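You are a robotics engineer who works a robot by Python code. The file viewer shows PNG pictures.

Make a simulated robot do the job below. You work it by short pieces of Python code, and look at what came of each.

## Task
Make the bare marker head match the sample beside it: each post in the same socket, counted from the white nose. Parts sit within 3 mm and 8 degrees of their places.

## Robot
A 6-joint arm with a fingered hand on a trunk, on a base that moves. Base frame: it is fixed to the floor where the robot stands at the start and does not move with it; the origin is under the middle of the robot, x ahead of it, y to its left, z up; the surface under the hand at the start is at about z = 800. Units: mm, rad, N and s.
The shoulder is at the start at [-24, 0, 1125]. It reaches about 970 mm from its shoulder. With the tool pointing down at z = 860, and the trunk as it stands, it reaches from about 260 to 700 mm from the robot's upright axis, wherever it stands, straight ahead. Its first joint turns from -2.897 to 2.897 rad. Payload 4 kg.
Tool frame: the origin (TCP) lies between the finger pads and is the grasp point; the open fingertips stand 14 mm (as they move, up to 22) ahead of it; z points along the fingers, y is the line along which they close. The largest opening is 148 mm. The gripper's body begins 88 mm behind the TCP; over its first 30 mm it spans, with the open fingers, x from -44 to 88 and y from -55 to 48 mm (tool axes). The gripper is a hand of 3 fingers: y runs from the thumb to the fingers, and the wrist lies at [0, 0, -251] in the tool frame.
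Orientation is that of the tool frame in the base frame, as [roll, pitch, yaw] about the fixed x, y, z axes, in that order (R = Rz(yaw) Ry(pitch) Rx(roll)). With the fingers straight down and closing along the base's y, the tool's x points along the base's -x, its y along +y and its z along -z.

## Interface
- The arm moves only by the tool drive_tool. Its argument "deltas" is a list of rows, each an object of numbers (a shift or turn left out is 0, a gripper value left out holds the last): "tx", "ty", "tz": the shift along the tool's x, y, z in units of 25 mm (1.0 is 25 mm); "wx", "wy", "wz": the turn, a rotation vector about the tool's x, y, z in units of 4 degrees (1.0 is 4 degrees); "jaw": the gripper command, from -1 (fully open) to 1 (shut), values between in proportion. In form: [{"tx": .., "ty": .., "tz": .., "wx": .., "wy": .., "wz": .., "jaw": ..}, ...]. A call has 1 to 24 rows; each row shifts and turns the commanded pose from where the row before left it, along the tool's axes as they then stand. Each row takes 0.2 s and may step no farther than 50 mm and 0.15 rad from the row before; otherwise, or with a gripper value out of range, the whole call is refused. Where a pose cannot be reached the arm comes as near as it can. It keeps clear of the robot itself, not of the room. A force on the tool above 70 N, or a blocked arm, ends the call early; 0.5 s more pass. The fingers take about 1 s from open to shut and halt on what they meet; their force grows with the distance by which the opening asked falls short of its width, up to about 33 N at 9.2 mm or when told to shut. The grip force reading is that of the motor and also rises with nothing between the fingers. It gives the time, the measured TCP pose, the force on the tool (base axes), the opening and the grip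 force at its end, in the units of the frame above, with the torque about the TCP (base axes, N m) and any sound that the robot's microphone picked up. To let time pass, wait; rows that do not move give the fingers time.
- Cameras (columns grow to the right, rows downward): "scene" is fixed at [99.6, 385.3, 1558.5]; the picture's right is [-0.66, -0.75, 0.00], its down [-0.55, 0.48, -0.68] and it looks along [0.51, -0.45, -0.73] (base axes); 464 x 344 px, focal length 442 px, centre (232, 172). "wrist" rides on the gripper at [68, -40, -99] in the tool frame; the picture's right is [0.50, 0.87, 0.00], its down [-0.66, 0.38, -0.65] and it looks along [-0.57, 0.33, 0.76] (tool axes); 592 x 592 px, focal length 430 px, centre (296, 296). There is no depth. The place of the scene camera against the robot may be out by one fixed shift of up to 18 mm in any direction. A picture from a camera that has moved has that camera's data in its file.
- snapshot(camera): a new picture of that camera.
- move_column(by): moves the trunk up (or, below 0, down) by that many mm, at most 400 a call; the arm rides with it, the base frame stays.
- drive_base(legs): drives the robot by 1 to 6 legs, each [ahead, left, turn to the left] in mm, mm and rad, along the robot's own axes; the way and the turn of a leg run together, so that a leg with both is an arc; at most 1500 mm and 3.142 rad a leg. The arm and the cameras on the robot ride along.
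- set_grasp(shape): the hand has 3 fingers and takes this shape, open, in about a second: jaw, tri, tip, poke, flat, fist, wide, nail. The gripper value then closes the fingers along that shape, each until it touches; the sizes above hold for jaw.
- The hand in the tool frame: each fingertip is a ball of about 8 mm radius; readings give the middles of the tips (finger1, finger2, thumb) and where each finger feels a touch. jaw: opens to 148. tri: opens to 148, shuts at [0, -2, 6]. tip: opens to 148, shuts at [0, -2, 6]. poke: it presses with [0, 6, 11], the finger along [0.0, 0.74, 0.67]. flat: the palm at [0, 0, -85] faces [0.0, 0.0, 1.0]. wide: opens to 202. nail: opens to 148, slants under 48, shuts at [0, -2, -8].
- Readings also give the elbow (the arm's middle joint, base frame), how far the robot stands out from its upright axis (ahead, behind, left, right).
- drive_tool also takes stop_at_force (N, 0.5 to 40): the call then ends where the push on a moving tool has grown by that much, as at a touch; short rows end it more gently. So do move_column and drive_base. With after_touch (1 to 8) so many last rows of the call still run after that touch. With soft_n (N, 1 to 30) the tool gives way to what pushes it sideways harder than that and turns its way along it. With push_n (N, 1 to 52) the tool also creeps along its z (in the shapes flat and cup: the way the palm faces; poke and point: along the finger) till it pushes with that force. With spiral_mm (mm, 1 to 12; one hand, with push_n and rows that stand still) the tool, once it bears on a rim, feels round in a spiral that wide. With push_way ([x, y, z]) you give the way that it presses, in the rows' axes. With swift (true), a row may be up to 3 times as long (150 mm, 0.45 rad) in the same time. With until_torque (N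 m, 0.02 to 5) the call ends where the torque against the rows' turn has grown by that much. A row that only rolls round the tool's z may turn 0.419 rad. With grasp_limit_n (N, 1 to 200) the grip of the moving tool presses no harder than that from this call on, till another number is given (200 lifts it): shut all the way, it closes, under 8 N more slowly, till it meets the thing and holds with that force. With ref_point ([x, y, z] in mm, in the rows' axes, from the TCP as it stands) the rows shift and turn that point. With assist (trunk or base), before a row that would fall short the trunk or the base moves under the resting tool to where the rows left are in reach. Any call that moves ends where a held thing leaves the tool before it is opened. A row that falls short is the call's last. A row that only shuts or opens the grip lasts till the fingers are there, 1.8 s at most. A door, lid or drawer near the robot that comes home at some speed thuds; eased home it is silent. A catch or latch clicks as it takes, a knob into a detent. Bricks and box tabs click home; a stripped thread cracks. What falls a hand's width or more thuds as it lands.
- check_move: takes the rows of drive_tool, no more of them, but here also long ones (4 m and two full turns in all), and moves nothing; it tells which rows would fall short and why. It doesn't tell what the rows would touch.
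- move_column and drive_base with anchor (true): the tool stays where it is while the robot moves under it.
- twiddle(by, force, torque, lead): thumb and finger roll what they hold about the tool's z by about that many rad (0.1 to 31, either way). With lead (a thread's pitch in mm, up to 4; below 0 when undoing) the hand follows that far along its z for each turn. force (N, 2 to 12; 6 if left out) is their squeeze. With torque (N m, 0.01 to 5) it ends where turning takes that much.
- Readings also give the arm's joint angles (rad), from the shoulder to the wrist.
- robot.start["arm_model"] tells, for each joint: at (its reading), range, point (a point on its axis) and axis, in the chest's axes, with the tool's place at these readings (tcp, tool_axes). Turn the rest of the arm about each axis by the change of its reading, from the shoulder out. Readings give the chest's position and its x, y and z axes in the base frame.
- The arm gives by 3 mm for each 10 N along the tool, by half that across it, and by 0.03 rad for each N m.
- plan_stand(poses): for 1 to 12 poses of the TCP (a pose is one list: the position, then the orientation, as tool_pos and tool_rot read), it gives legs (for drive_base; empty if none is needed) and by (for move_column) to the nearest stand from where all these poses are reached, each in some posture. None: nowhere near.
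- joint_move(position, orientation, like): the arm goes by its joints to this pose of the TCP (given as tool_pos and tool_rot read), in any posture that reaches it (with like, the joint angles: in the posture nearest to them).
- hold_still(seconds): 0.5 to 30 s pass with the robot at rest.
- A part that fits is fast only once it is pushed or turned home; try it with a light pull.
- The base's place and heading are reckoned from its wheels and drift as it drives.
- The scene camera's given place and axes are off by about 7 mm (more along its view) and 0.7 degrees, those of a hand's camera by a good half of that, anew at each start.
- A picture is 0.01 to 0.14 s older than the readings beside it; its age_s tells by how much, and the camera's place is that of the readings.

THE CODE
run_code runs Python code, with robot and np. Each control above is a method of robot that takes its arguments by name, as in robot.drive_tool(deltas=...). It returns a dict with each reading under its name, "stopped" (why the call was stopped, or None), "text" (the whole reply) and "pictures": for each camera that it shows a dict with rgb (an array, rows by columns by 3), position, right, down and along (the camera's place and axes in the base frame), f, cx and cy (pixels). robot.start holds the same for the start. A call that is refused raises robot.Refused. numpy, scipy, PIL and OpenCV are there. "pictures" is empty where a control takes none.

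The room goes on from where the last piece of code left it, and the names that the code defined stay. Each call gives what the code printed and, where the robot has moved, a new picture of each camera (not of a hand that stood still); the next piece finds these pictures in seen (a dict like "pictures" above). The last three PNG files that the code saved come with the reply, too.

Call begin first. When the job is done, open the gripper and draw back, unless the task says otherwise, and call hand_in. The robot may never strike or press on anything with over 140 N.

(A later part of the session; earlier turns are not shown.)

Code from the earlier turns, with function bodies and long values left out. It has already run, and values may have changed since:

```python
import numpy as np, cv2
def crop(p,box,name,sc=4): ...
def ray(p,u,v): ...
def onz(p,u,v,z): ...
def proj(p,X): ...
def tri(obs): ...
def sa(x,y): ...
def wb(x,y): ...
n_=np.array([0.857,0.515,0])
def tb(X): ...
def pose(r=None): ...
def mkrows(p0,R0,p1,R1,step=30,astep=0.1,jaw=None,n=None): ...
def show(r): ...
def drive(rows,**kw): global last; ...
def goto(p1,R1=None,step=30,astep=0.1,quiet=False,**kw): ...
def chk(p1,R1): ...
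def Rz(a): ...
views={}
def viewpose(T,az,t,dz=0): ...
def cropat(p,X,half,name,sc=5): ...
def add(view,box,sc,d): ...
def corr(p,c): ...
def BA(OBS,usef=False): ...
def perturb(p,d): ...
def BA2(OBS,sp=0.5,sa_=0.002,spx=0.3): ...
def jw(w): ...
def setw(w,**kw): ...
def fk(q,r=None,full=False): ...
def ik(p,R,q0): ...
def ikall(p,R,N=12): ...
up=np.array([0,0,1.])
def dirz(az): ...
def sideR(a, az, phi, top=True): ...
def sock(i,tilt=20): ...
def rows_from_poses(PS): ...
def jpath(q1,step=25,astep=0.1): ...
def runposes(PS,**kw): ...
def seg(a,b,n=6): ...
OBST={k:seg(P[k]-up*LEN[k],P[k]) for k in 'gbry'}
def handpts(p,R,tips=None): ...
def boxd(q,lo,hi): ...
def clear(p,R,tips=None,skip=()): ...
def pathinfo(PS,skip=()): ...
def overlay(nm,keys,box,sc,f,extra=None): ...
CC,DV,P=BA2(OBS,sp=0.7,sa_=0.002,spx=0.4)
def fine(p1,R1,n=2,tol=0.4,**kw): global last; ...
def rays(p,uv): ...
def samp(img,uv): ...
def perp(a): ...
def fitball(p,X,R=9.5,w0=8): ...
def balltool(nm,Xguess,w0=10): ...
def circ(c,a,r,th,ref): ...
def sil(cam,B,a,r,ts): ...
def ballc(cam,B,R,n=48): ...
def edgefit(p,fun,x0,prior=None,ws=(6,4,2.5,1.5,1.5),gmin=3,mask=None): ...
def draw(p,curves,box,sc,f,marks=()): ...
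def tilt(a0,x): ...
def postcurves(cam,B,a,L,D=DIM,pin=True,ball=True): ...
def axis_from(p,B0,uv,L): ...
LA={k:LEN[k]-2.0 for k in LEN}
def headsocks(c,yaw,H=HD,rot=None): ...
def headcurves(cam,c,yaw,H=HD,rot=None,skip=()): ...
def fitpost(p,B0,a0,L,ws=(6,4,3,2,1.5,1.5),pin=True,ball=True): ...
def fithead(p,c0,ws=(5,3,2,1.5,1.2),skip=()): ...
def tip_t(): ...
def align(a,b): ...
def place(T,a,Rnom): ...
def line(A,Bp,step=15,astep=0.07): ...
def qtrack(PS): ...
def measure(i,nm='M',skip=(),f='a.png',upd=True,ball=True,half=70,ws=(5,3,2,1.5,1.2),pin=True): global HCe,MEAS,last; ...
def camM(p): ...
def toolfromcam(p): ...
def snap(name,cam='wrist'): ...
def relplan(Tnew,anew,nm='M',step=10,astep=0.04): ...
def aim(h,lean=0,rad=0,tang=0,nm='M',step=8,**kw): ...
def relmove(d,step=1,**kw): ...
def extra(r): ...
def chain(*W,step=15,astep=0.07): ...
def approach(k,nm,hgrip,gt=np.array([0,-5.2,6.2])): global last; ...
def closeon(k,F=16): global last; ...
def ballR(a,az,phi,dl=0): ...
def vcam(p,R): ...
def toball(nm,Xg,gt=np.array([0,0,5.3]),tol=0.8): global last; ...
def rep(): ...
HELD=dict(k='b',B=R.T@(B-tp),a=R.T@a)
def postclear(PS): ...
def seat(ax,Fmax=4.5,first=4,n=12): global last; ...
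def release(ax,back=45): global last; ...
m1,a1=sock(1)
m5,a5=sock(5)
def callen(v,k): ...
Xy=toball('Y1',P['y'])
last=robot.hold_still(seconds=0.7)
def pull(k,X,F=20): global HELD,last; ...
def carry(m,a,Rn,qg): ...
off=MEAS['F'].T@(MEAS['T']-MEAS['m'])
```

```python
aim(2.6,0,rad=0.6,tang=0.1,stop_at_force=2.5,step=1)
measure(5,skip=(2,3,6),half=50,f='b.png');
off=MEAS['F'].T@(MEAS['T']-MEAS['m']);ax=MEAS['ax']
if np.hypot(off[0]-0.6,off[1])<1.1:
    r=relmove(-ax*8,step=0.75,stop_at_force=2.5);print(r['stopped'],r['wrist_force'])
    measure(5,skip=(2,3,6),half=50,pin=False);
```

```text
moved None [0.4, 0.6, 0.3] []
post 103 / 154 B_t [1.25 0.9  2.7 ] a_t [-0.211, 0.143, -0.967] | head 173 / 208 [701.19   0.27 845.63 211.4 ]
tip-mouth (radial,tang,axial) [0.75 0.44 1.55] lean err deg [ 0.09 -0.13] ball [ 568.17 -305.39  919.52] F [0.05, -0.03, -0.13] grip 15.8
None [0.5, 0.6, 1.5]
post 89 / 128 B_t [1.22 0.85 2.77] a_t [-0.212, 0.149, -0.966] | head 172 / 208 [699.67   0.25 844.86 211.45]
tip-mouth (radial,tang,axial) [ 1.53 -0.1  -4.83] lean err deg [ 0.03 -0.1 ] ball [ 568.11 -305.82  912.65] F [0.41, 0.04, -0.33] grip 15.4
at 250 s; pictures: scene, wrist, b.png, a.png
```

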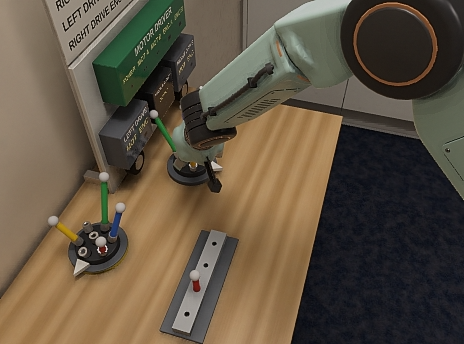

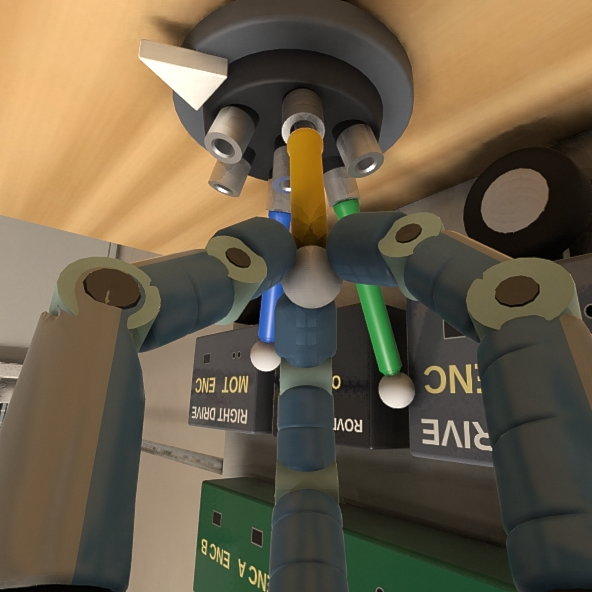

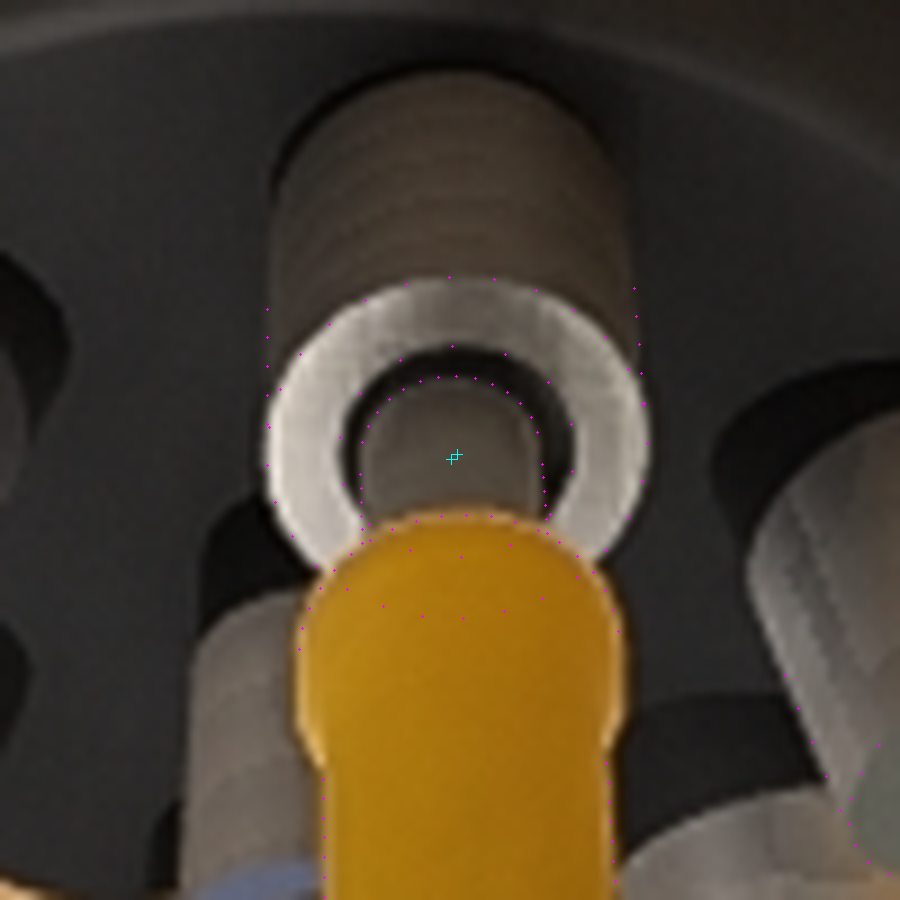

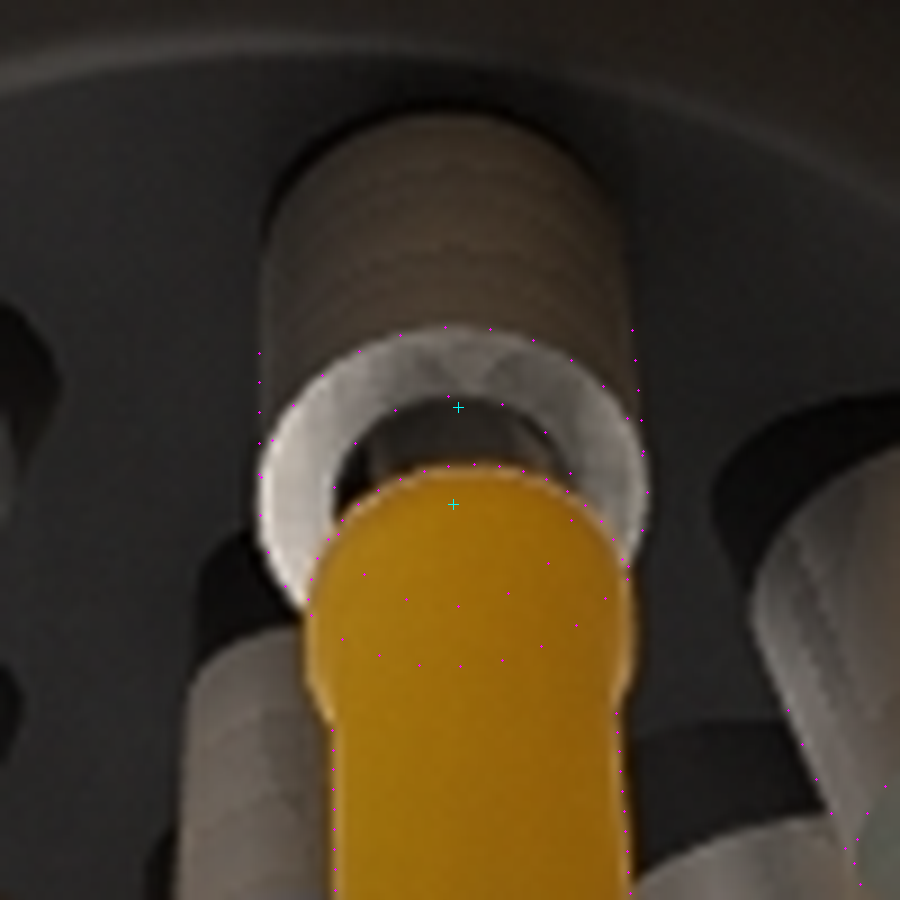

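```python
seat(ax)
measure(5,skip=(2,3,6),half=50,pin=False,f='b.png');rep()
drive([dict(jaw=1),{}],grasp_limit_n=30)
for i in range(12):
    r=relmove(-ax*1.2,step=0.6,stop_at_force=10);e=extra(r)
    last=robot.hold_still(seconds=0.5);F=np.array(last['mean force']);print(e,MEAS['F'].T@F,last['tool_pos'],last['grip_width'],last['touch'][2])
    if F@ax>22 or np.linalg.norm((MEAS['F'].T@F)[:2])>4 or last['grip_width']<13:break
measure(5,skip=(2,3,6),half=50,pin=False);rep()
```

```text
[ 0.11  0.28 -0.63] [646.5, 29.9, 913.1] 15.3
[-0.12 -0.06  0.23] [645.7, 29.0, 911.4] 15.3
[ 0.28  0.36 -0.37] [646.8, 27.6, 909.4] 15.3
[0.29 0.21 0.27] [646.8, 28.3, 909.5] 15.3
[ 0.29 -0.29  2.86] [646.7, 28.1, 909.3] 15.4
[ 0.2  -0.34  4.35] [646.8, 28.1, 909.1] 15.4
[0.26 0.71 6.65] [646.4, 28.1, 908.5] 15.4
post 87 / 128 B_t [1.08 0.95 2.23] a_t [-0.242, 0.168, -0.956] | head 157 / 208 [700.6   -0.09 845.99 211.4 ]
tip-mouth (radial,tang,axial) [  3.72   0.45 -12.18] lean err deg [-1.89 -0.41] ball [ 570.13 -309.16  906.98] F [-2.32, 0.5, 5.87] grip 15.4
{'mean force': [-2.32, 0.5, 5.87], 'grip_width': 15.4, 'grip_force': 19.6, 'fingertips': [[12.9, 7.8, 4.7], [-13.2, 6.8, 5.3], [0.3, -13.6, 4.7]], 'touch': [[9.0, 6.1, 3.9], [-9.2, 5.1, 4.3], [-0.2, -7.1, 4.8]]}
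[] [-0.2   0.65  6.56] [646.3, 27.8, 908.1] 15.3 [0.2, -7.8, 4.0]
[] [-0.08  0.21  8.29] [646.9, 27.3, 906.7] 15.4 [-0.1, -7.1, 3.2]
[] [-0.59  1.6  10.82] [647.1, 27.5, 906.5] 15.8 [-0.3, -6.8, 4.3]
[] [ 0.45  0.4  15.41] [647.2, 27.4, 907.2] 15.8 [0.0, -6.9, 4.4]
[] [-1.18  0.08 15.15] [646.9, 27.5, 907.1] 15.9 [0.7, -6.6, 4.2]
[] [-0.33  0.79 19.68] [646.3, 27.9, 907.6] 16.7 [0.2, -7.2, 2.6]
[] [-0.11  0.59 19.18] [646.3, 27.9, 907.6] 16.7 [0.8, -7.2, 2.5]
[] [ 0.61  1.26 22.37] [647.4, 28.4, 906.7] 17.0 [0.6, -7.2, 3.9]
post 80 / 128 B_t [0.31 2.24 0.3 ] a_t [-0.247, 0.179, -0.952] | head 157 / 208 [701.16  -0.94 845.41 211.41]
tip-mouth (radial,tang,axial) [  3.71   0.41 -12.47] lean err deg [-2.09 -0.78] ball [ 570.78 -310.18  906.15] F [-8.17, 2.65, 20.91] grip 17.0
{'mean force': [-8.17, 2.65, 20.91], 'grip_width': 17.0, 'grip_force': 29.8, 'fingertips': [[13.1, 7.4, 4.0], [-13.2, 6.8, 4.2], [0.7, -11.6, 3.9]], 'touch': [[7.8, 7.0, 3.3], [-8.6, 5.9, 2.9], [-0.1, -6.5, 2.9]]}
at 271 s; pictures: scene, wrist, b.png, a.png
```

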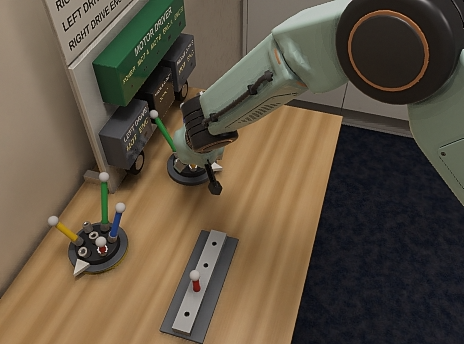

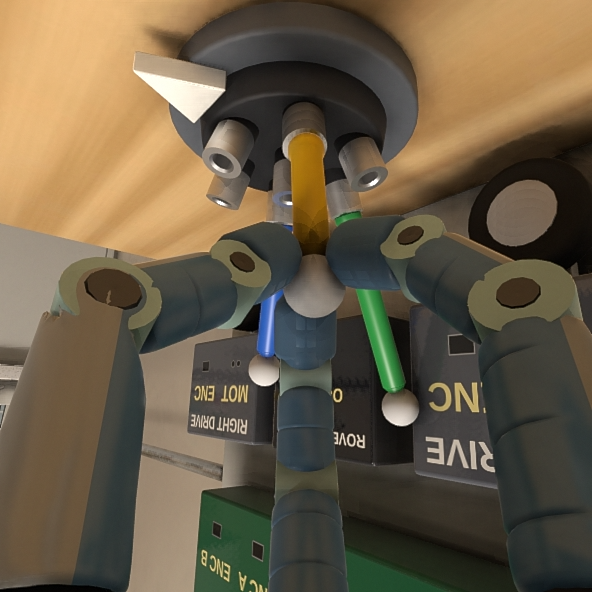

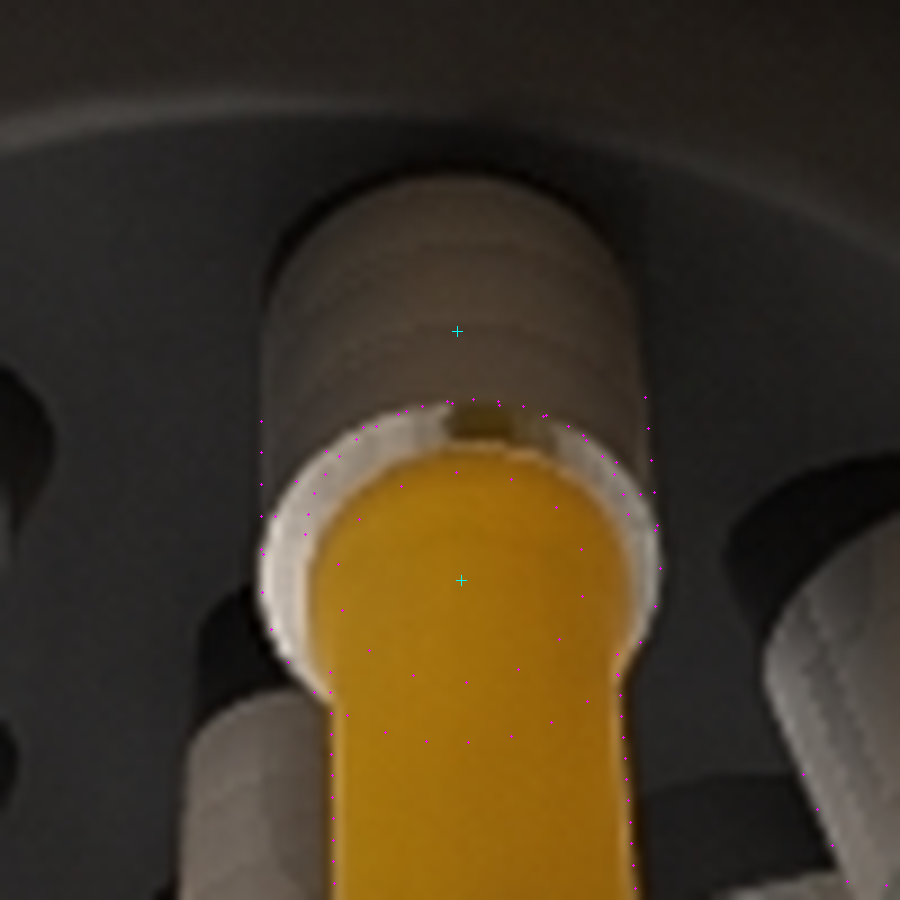

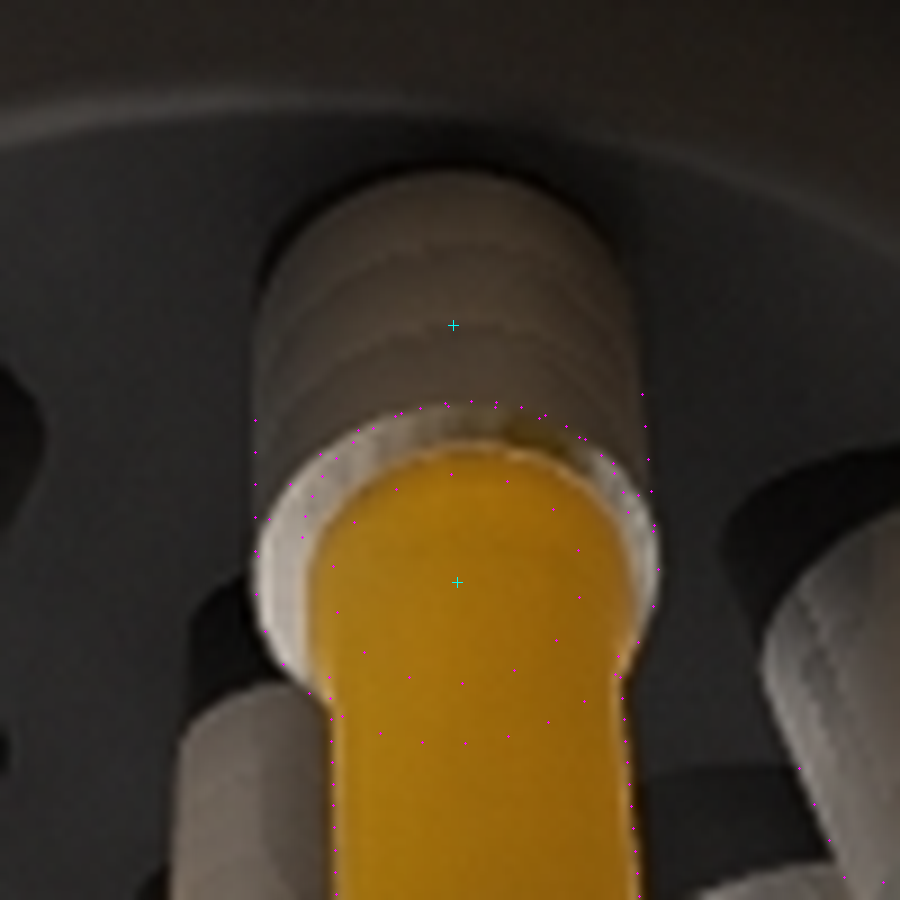

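```python
def Fm():
    global last
    last=robot.hold_still(seconds=0.5);return MEAS['F'].T@np.array(last['mean force'])
for i in range(12):
    relmove(ax*1.5,step=0.75);F=Fm();print(F)
    if F[2]<1:break
for i in range(2):
    relmove(ax*1.5,step=0.75,stop_at_force=6);F=Fm();print('pull',F,last['tool_pos'])
    if F[2]<-3:break
snap('M2');crop(views['M2'],(255,85,355,185),'a.png',8)
for i in range(8):
    relmove(-ax*1.0,step=0.5,stop_at_force=6);F=Fm();print('seat',F)
    if F[2]>3:break
release(ax)
print(tb(balltool('Rel',m5+sock(5,23)[1]*64.8)[0]),tb(m5+a5*64.8))
OBST['By']=seg(m5,m5+sock(5,23)[1]*64.8,8)
```

```text
[-0.38  1.76 18.5 ]
[ 0.92  0.12 15.87]
[ 0.45  0.08 13.66]
[-0.25  0.1   8.98]
[-0.1   0.12  6.64]
[-0.57  0.18  3.8 ]
[-0.59  0.31  2.83]
[-0.24 -0.12 -0.1 ]
pull [-0.28 -0.06  0.23] [646.7, 28.0, 909.1]
pull [-0.17 -0.22 -0.02] [644.7, 29.5, 910.3]
seat [-0.33  0.08 -0.23]
seat [-0.45 -0.12 -0.01]
seat [ 0.15 -0.08 -0.23]
seat [-0.3   0.12 -0.31]
seat [-0.42  0.29  2.49]
seat [-0.35  0.08  4.64]
{'mean force': [-0.05, 0.02, -0.27], 'grip_width': 33.7, 'grip_force': 0.0, 'fingertips': [[21.2, 12.1, 5.6], [-21.4, 12.4, 4.8], [-0.1, -24.2, 6.7]], 'touch': None}
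None [-0.5, -0.7, -0.9]
[ 568.09 -305.32  904.17] [ 570.24 -310.27  906.19]
at 297 s; pictures: scene, wrist, a.png
```

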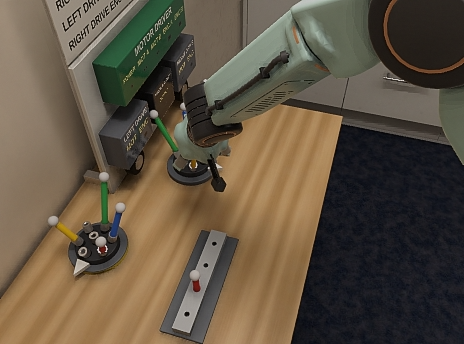

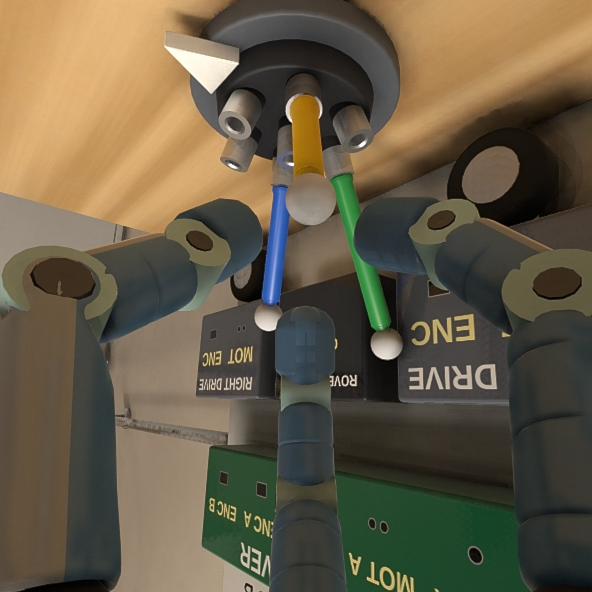

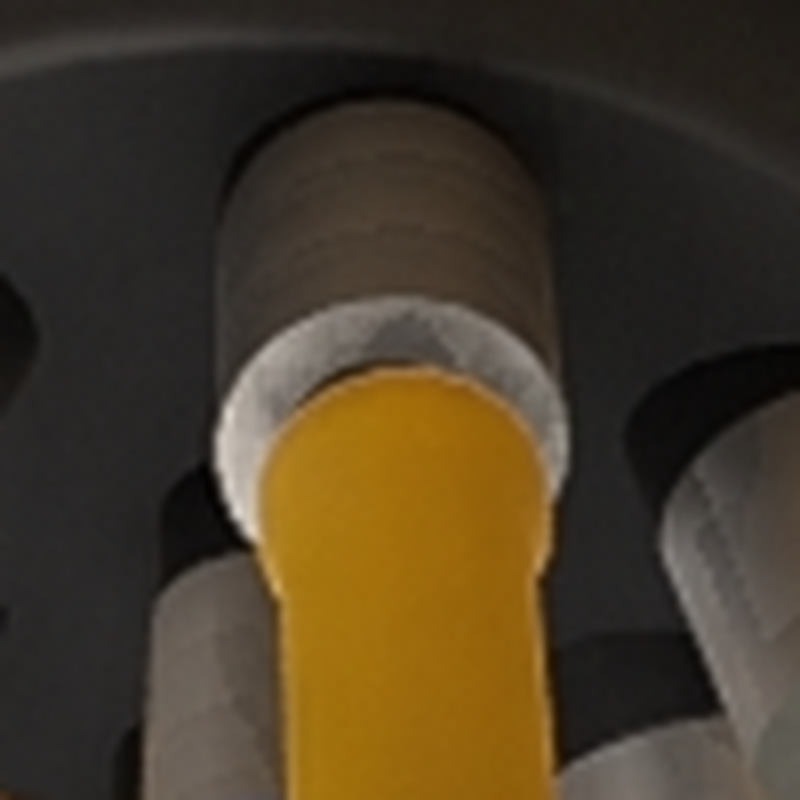

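```python
Rr=ballR(up,-10,16,0);pr=P['r']-Rr[:,2]*5.3
A0=pose();PS=chain(A0,(A0[0]+up*25-n_*30,A0[1]));print(pathinfo(PS),qtrack(PS));runposes(PS)
q1,e=ik(pr-Rr[:,2]*30+up*60,Rr,[-.5,.3,0,2,-.7,.5,.3]);print(q1,e)
PS=jpath(q1,step=25,astep=0.09);PS+=line(PS[-1],(pr-Rr[:,2]*28,Rr),step=12)[1:]
info=pathinfo(PS);qt=qtrack(PS);print(info,qt)
assert info['board']>12 and qt['err']<1 and qt['maxstep']<0.25 and info['posts'][0]>8
runposes(PS);last=robot.hold_still(seconds=0.5);snap('Rd1');print(balltool('Rd1',P['r']),P['r']);callen('Rd1','r')
Xr=toball('Rd1',P['r'],gt=np.array([0.3,0,6.0]))
setw(27);drive([dict(jaw=1)],grasp_limit_n=6);last=robot.hold_still(seconds=0.7);rep()
```

```text
{'n': 4, 'board': 106, 'z': 923, 'posts': (np.float64(27.46875435170908), 'By')} {'err': np.float64(0.0), 'maxstep': np.float64(0.04), 'end': array([-0.16,  0.46,  0.  ,  1.84, -1.1 ,  0.36,  0.43])}
{'stopped': None, 'clock': 298.2, 'tool_pos': [596.3, 20.8, 968.3], 'tool_rot': [2.836, 0.536, 2.202], 'wrist_force': [-0.3, 1.3, 0.4], 'wrist_torque': [-0.01, -0.01, 0.02], 'grip_width': 33.8, 'grip_force': 0.0}
[-0.157, 0.464, 0.0, 1.841, -1.11, 0.358, 0.433]
[-0.5   0.3   0.    2.04 -0.49  0.51  0.03] 3.4312068293971193e-13
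{'n': 17, 'board': 136, 'z': 885, 'posts': (np.float64(15.581621891352519), 'r')} {'err': np.float64(0.0), 'maxstep': np.float64(0.06), 'end': array([-0.49,  0.43,  0.  ,  2.06, -0.67,  0.38,  0.21])}
{'stopped': None, 'clock': 301.8, 'tool_pos': [431.1, 192.5, 904.8], 'tool_rot': [3.009, 0.24, 2.426], 'wrist_force': [1.3, 0.2, 0.1], 'wrist_torque': [-0.02, 0.01, -0.02], 'grip_width': 33.8, 'grip_force': 0.1}
[-0.49, 0.438, 0.0, 2.046, -0.641, 0.398, 0.188]
(array([439.12, 187.11, 873.1 ]), array([ 0.55, -2.17, 33.56]), np.int64(88)) [438.63 187.14 871.62]
Rd1 r [439.47 187.05 872.75   0.     0.    47.6 ] 122 0.1968230421405883
ball in tool [ 0.55 -2.17 33.56] 88
ball in tool [-0.3   0.66  6.2 ] 83
ball in tool [0.18 0.08 6.15] 88
ball in tool [0.18 0.08 6.15] 88 [437.52 186.44 872.44]
{'mean force': [-0.01, -0.14, -0.2], 'grip_width': 15.0, 'grip_force': 6.6, 'fingertips': [[12.9, 6.6, 6.5], [-13.8, 8.0, 5.9], [0.0, -14.9, 5.8]], 'touch': [[8.4, 4.7, 5.6], [-9.8, 4.7, 6.0], [-0.2, -9.0, 6.0]]}
at 309 s; pictures: scene, wrist
```

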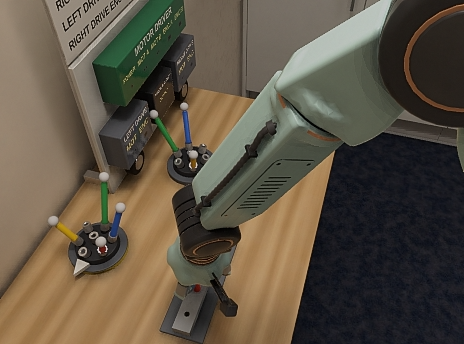

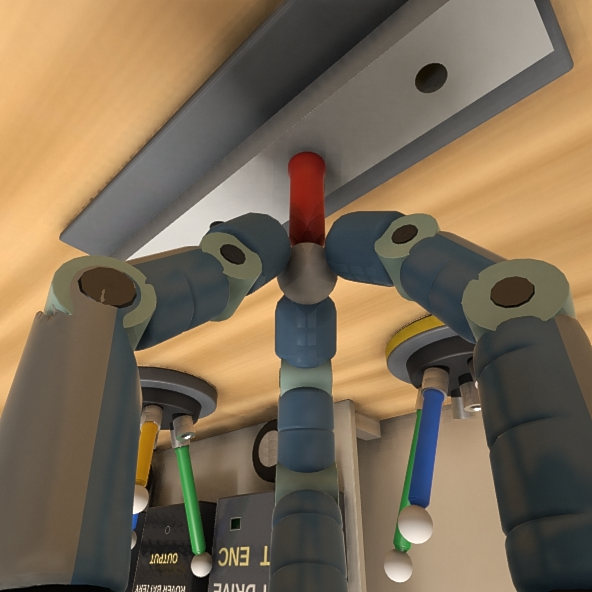

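```python
pull('r',Xr,F=16)
carry(m1,a1,ballR(a1,-5,16,0),[0.2,0.9,0,1.0,0.5,0.95,-1.4])
measure(1,skip=(2,3,5),half=80,f='b.png');
```

```text
{'mean force': [-0.12, 0.23, -0.1], 'grip_width': 16.1, 'grip_force': 16.2, 'fingertips': [[12.0, 7.0, 4.9], [-12.8, 8.2, 5.6], [-0.1, -14.5, 6.0]], 'touch': [[8.9, 5.0, 5.6], [-9.3, 4.6, 4.6], [-0.7, -8.9, 5.5]]}
[0.03 0.06 4.52] [0.01 0.   1.  ] 95
None [0.1, -0.4, 0.5]
{'mean force': [-0.01, 0.19, -0.11], 'grip_width': 16.2, 'grip_force': 16.1, 'fingertips': [[12.0, 7.0, 4.9], [-12.8, 8.2, 5.6], [-0.1, -14.5, 6.0]], 'touch': [[8.0, 5.4, 5.0], [-9.7, 5.2, 4.4], [0.4, -9.0, 4.8]]}
[0.12 0.15 4.39] [-0.24  0.13 -0.96] [-0.24  0.14 -0.96] 118
[ 0.25  0.82  0.    1.12  0.51  0.94 -1.44] 1.219269285725553e-13
{'n': 30, 'board': 86, 'z': 904, 'posts': (np.float64(21.153513237912186), 'By')} {'err': np.float64(0.0), 'maxstep': np.float64(0.06), 'end': array([ 0.21,  0.94,  0.  ,  0.96,  0.48,  0.96, -1.37])} (np.float64(4.817598050416237), 'head') 862.5774958597752
{'stopped': None, 'clock': 321.1, 'tool_pos': [700.7, -63.6, 925.0], 'tool_rot': [2.725, 0.026, 2.484], 'wrist_force': [0.3, -0.5, -0.1], 'wrist_torque': [0.0, 0.02, 0.02], 'grip_width': 15.9, 'grip_force': 15.5}
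[0.213, 0.937, 0.0, 0.963, 0.485, 0.956, -1.382]
{'mean force': None, 'grip_width': 15.9, 'grip_force': 15.5, 'fingertips': [[12.0, 7.0, 4.9], [-12.8, 8.2, 5.6], [-0.1, -14.5, 6.0]], 'touch': [[8.8, 5.0, 4.6], [-9.2, 4.9, 4.6], [-0.4, -9.4, 4.4]]}
post 122 / 154 B_t [ 0.19 -0.01  4.27] a_t [-0.237, 0.13, -0.963] | head 172 / 208 [701.21   0.64 845.59 211.48]
tip-mouth (radial,tang,axial) [-1.7  -0.63 18.04] lean err deg [ 0.16 -0.44] ball [ 569.57 -414.29  920.81] F [0.02, 0.1, -0.16] grip 15.9
at 322 s; pictures: scene, wrist, a.png, b.png
```

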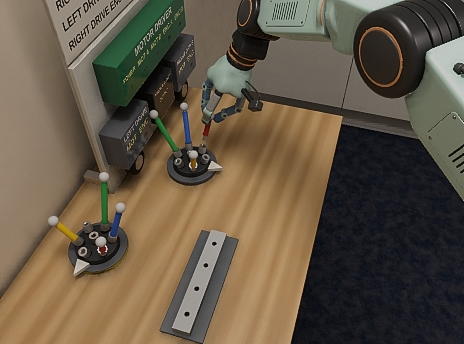

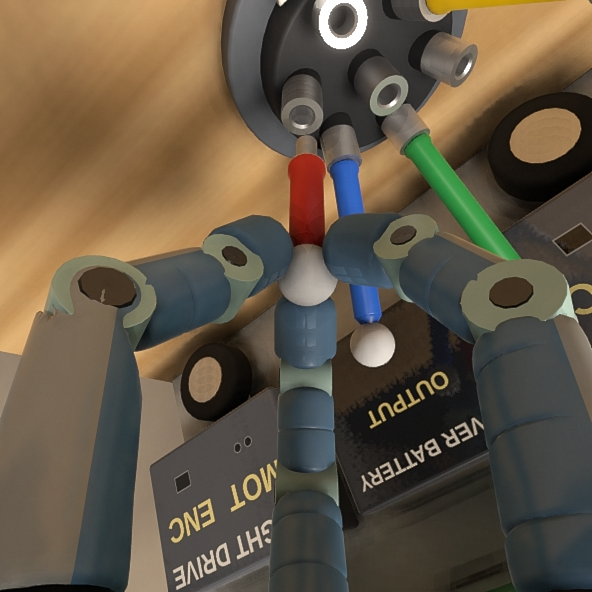

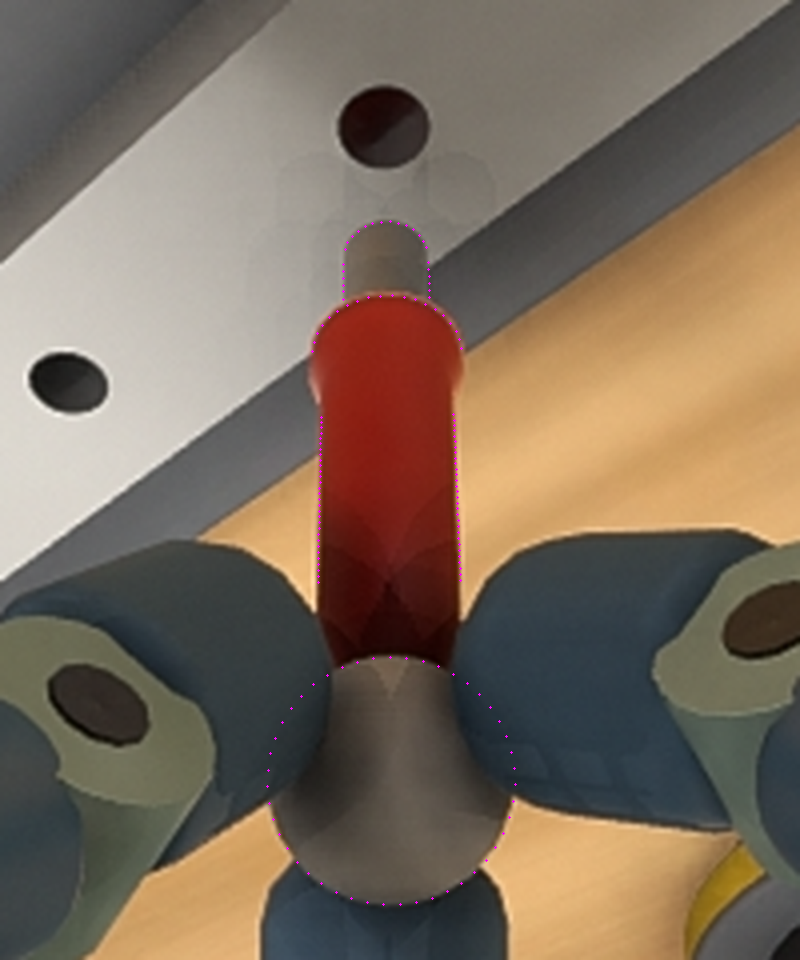

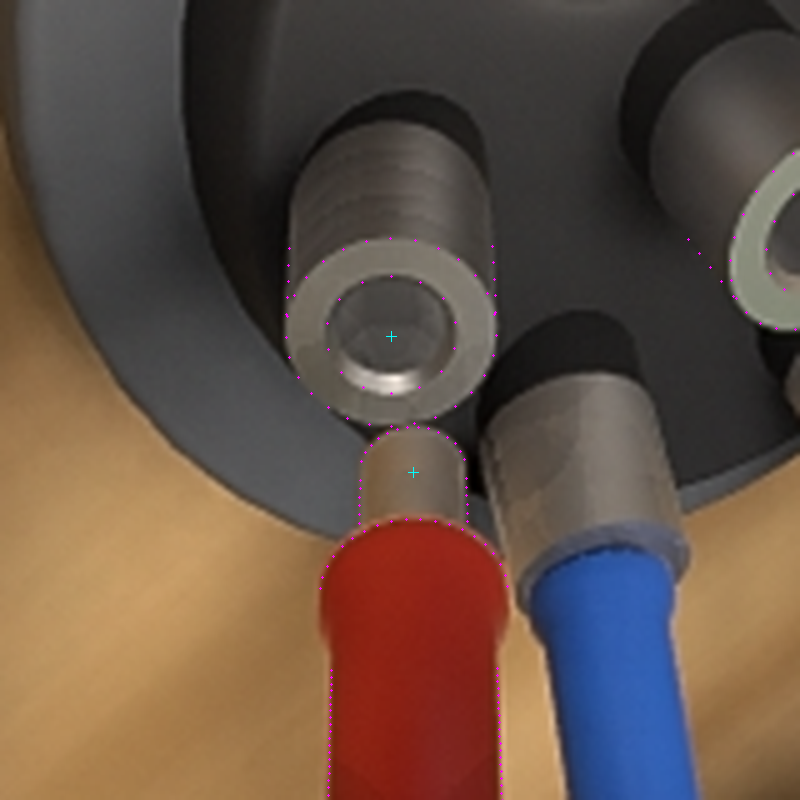

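```python
aim(4,0,tang=-0.7,stop_at_force=2.5,step=3)
measure(1,skip=(2,3,5),half=50,f='b.png');
for it in range(3):
    off=MEAS['F'].T@(MEAS['T']-MEAS['m']);ax=MEAS['ax']
    if np.hypot(off[0],off[1]+0.7)<0.8:break
    relmove(MEAS['F']@np.array([-off[0],-off[1]-0.7,0])*0.8,stop_at_force=2.5)
    measure(1,skip=(2,3,5),half=50,f='b.png')
off=MEAS['F'].T@(MEAS['T']-MEAS['m'])
if np.hypot(off[0],off[1]+0.7)<1.0:
    r=relmove(-ax*(off[2]+5),step=0.75,stop_at_force=2.5);print(r['stopped'],r['wrist_force'])
    measure(1,skip=(2,3,5),half=50,pin=False);
```

```text
moved None [0.4, -0.3, 0.0] []
post 120 / 154 B_t [ 0.21 -0.09  4.21] a_t [-0.238, 0.128, -0.963] | head 170 / 208 [700.09  -0.58 846.03 211.39]
tip-mouth (radial,tang,axial) [ 0.2  -0.52  4.43] lean err deg [0.23 0.16] ball [ 570.   -412.61  907.83] F [0.17, -0.18, -0.55] grip 15.9
None [-1.1, -1.0, -0.9]
post 95 / 128 B_t [ 0.29 -0.09  4.33] a_t [-0.238, 0.132, -0.962] | head 164 / 208 [701.16   0.39 845.39 211.45]
tip-mouth (radial,tang,axial) [-0.68 -1.43 -6.34] lean err deg [0.09 0.31] ball [ 573.12 -407.87  897.51] F [-0.12, 0.21, -0.4] grip 15.1
at 327 s; pictures: scene, wrist, b.png, a.png
```

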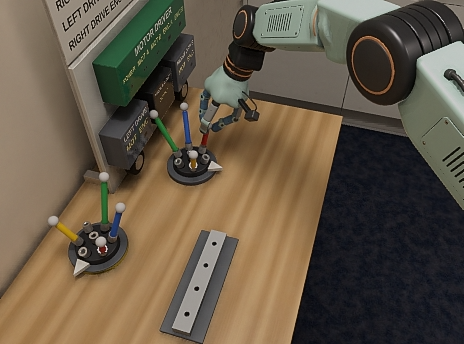

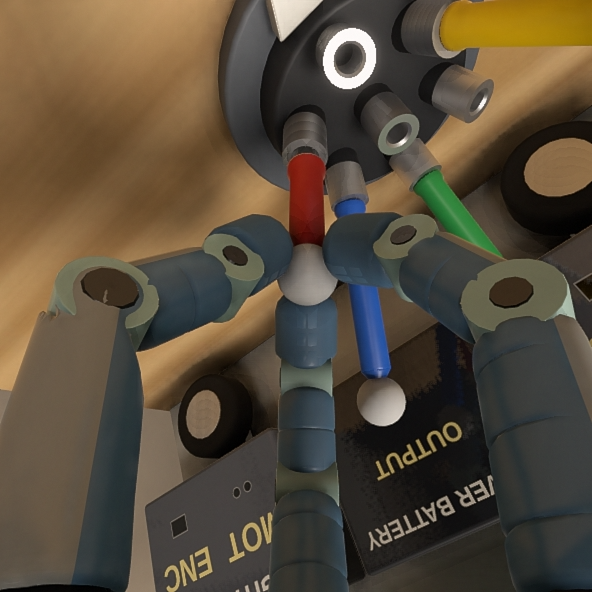

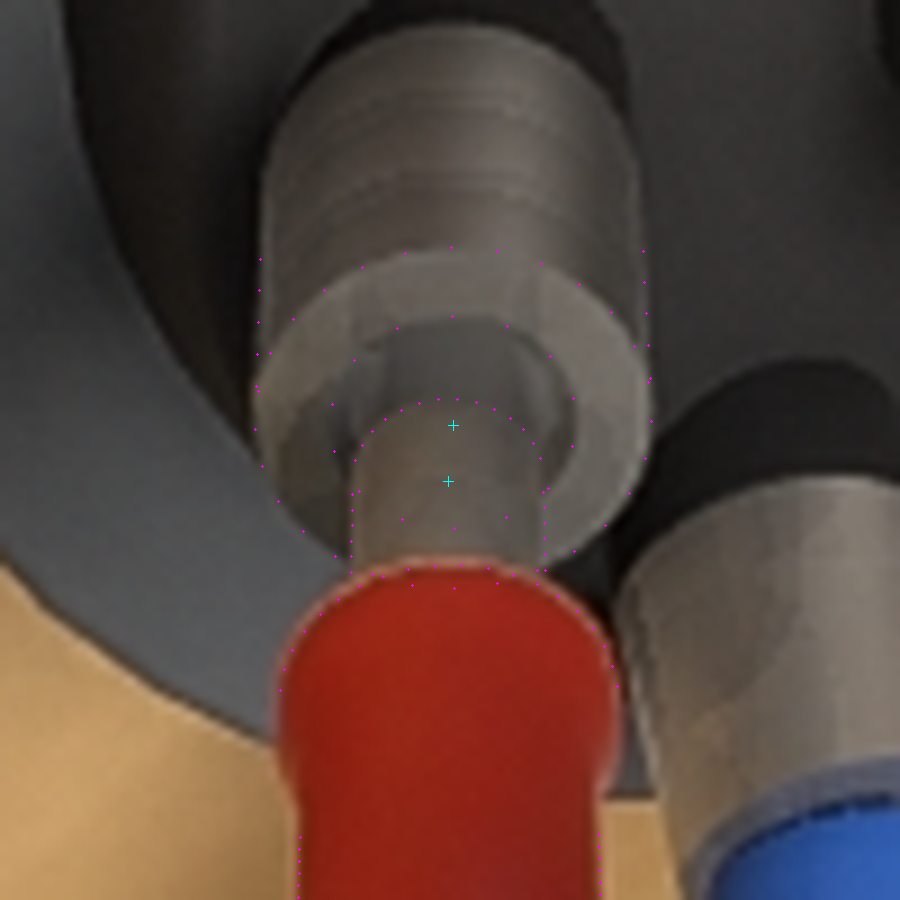

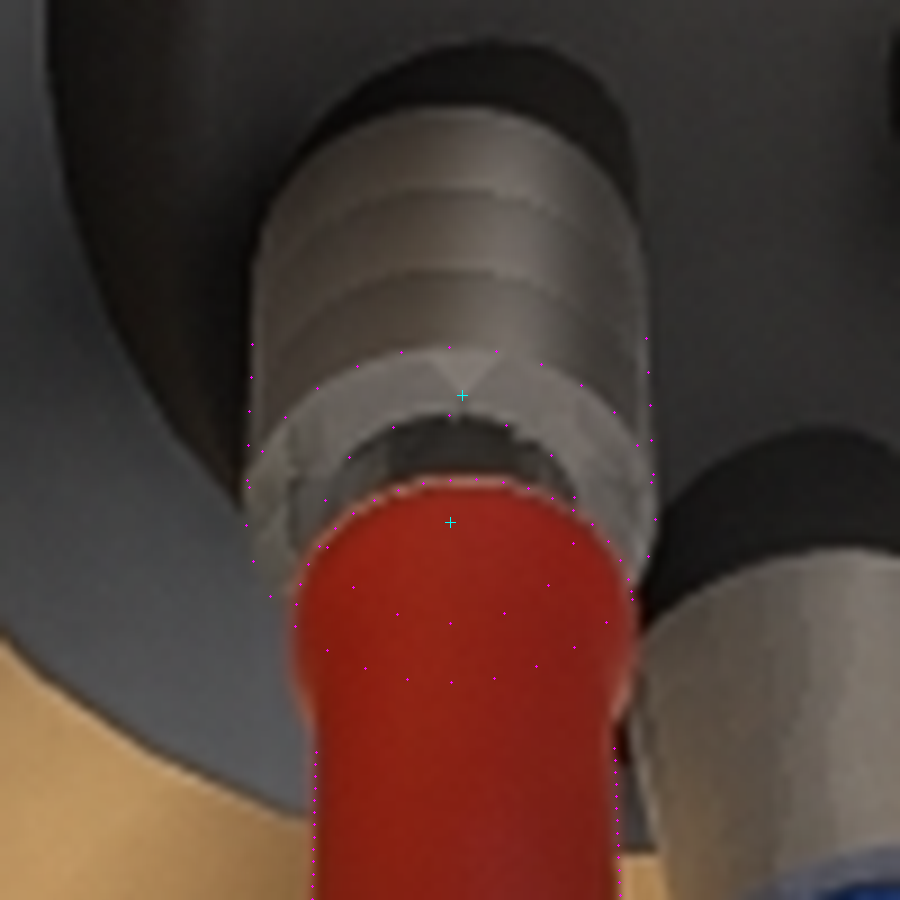

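```python
seat(ax,first=3)
measure(1,skip=(2,3,5),half=50,pin=False);rep()
assert np.array(last['mean force'])@ax>3.5
release(ax)
print(tb(balltool('Rel',m1+sock(1,23)[1]*49.1)[0]),tb(m1+a1*49.1))
OBST['Br']=seg(m1,m1+sock(1,23)[1]*49.1,8)
```

```text
[-0.14 -0.65 -0.38] [699.9, -54.4, 898.6] 15.2
[ 0.41 -0.54  0.06] [701.3, -54.4, 898.7] 15.2
[ 0.45 -0.17 -0.27] [701.1, -54.9, 898.3] 15.2
[ 0.26 -0.43  0.01] [702.1, -55.3, 895.5] 15.4
[0.13 0.4  2.14] [700.3, -55.1, 896.9] 16.1
[-0.15 -0.46  3.14] [700.9, -55.9, 895.4] 15.9
[-0.25 -0.64  4.93] [701.0, -55.7, 895.7] 15.8
post 88 / 128 B_t [-0.    0.22  4.2 ] a_t [-0.246, 0.133, -0.96] | head 159 / 208 [700.97   0.2  845.61 211.47]
tip-mouth (radial,tang,axial) [ -0.33  -1.14 -12.46] lean err deg [0.39 0.7 ] ball [ 574.19 -407.07  891.7 ] F [-0.23, -1.57, 4.76] grip 15.8
{'mean force': [-0.23, -1.57, 4.76], 'grip_width': 15.8, 'grip_force': 15.6, 'fingertips': [[12.0, 7.0, 4.9], [-12.8, 8.2, 5.6], [-0.3, -13.7, 4.4]], 'touch': [[8.0, 4.7, 5.1], [-8.9, 4.8, 4.9], [0.6, -9.5, 5.2]]}
{'mean force': [0.19, 0.22, 0.1], 'grip_width': 33.8, 'grip_force': 0.0, 'fingertips': [[21.2, 12.5, 4.6], [-21.3, 11.8, 5.6], [-0.4, -23.4, 6.3]], 'touch': None}
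None [-1.1, 0.1, -0.4]
[ 571.81 -411.14  890.54] [ 573.68 -407.34  891.44]
at 344 s; pictures: scene, wrist, a.png
```

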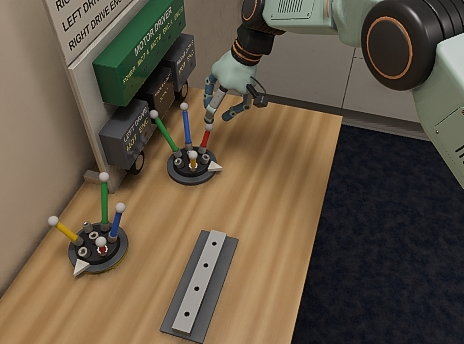

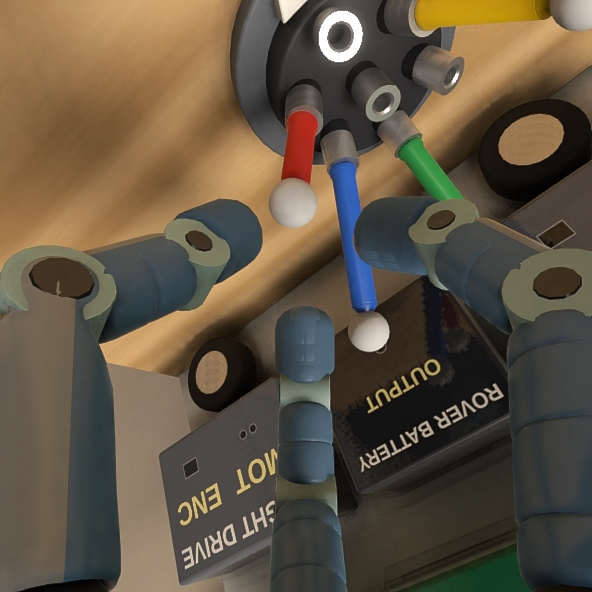

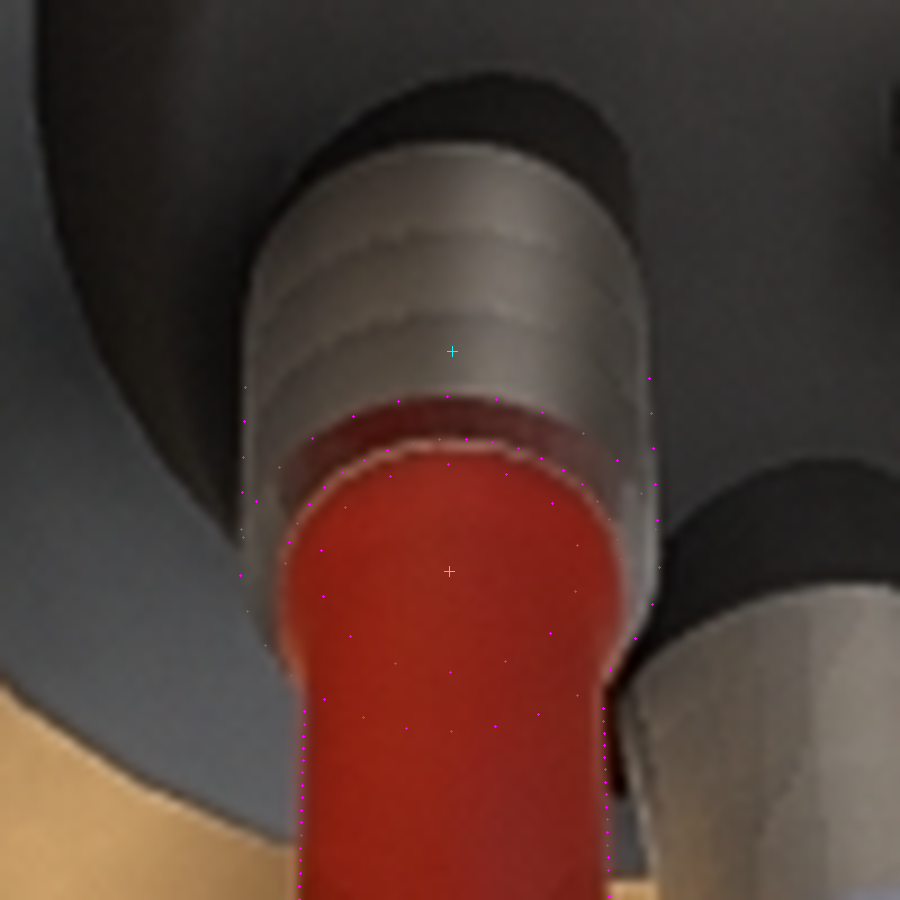

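```python
TOPEN=[[71,41,6],[-71,41,6],[0,-82,6]]
A0=pose();PS=chain(A0,(A0[0]+up*70-n_*70,A0[1]));print(pathinfo(PS));runposes(PS)
setw(148);last=robot.hold_still(seconds=0.6)
TBB=np.array([700,0,880.]);VV=[]
for nm,az,t,f in [('V1',70,300,'a.png'),('V2',30,290,'b.png'),('V3',-15,300,'c.png')]:
    p,R=viewpose(TBB,az,t);p=p+dirz(az)*10
    PS=chain(pose(),(p,R),step=20,astep=0.09);info=pathinfo(PS);qt=qtrack(PS);print(info,qt)
    assert info['board']>15 and info['posts'][0]>20 and qt['err']<1
    runposes(PS);last=robot.hold_still(seconds=0.5)
    cropat(snap(nm),TBB,150,f,3);VV.append(nm)
```

```text
{'n': 8, 'board': 95, 'z': 914, 'posts': (np.float64(28.749780247324985), 'Br')}
{'stopped': None, 'clock': 345.7, 'tool_pos': [629.4, -104.2, 1008.5], 'tool_rot': [2.729, 0.022, 2.487], 'wrist_force': [0.1, -0.2, -0.5], 'wrist_torque': [0.0, 0.02, 0.01], 'grip_width': 33.8, 'grip_force': 0.0}
[0.307, 0.661, 0.0, 1.262, 0.508, 0.986, -1.482]
{'n': 17, 'board': 78, 'z': 962, 'posts': (np.float64(83.77025567120052), 'Bb')} {'err': np.float64(0.0), 'maxstep': np.float64(0.07), 'end': array([ 0.15,  0.94,  0.  ,  0.65,  0.02,  1.42, -2.42])}
{'stopped': None, 'clock': 351.4, 'tool_pos': [663.2, -99.0, 1007.7], 'tool_rot': [3.138, 0.004, -2.445], 'wrist_force': [0.3, 0.4, -0.3], 'wrist_torque': [0.0, 0.02, 0.03], 'grip_width': 146.4, 'grip_force': 0.1}
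[0.152, 0.935, 0.0, 0.658, 0.024, 1.415, -2.423]
a.png box (146, 133, 446, 433) scale 3
{'n': 9, 'board': 77, 'z': 985, 'posts': (np.float64(85.61820824408413), 'By')} {'err': np.float64(0.0), 'maxstep': np.float64(0.1), 'end': array([ 0.08,  0.71,  0.  ,  1.12,  0.01,  1.18, -1.65])}
{'stopped': None, 'clock': 353.9, 'tool_pos': [611.7, -50.0, 998.1], 'tool_rot': [-3.136, 0.004, -3.137], 'wrist_force': [-0.6, 0.1, 0.0], 'wrist_torque': [0.04, -0.01, 0.02], 'grip_width': 146.4, 'grip_force': 0.0}
[0.08, 0.702, 0.0, 1.138, 0.005, 1.164, -1.656]
b.png box (147, 140, 447, 440) scale 3
{'n': 10, 'board': 76, 'z': 982, 'posts': (np.float64(83.62189707836828), 'By')} {'err': np.float64(0.0), 'maxstep': np.float64(0.1), 'end': array([-0.05,  0.65,  0.  ,  1.21, -0.01,  1.15, -0.73])}
{'stopped': None, 'clock': 356.6, 'tool_pos': [595.9, 28.2, 1009.5], 'tool_rot': [-3.134, -0.004, 2.351], 'wrist_force': [0.1, 0.9, -0.3], 'wrist_torque': [0.01, -0.02, -0.01], 'grip_width': 146.4, 'grip_force': 0.1}
[-0.047, 0.649, 0.0, 1.204, -0.009, 1.164, -0.73]
c.png box (150, 136, 450, 436) scale 3
at 357 s; pictures: scene, wrist, a.png, b.png, c.png
```

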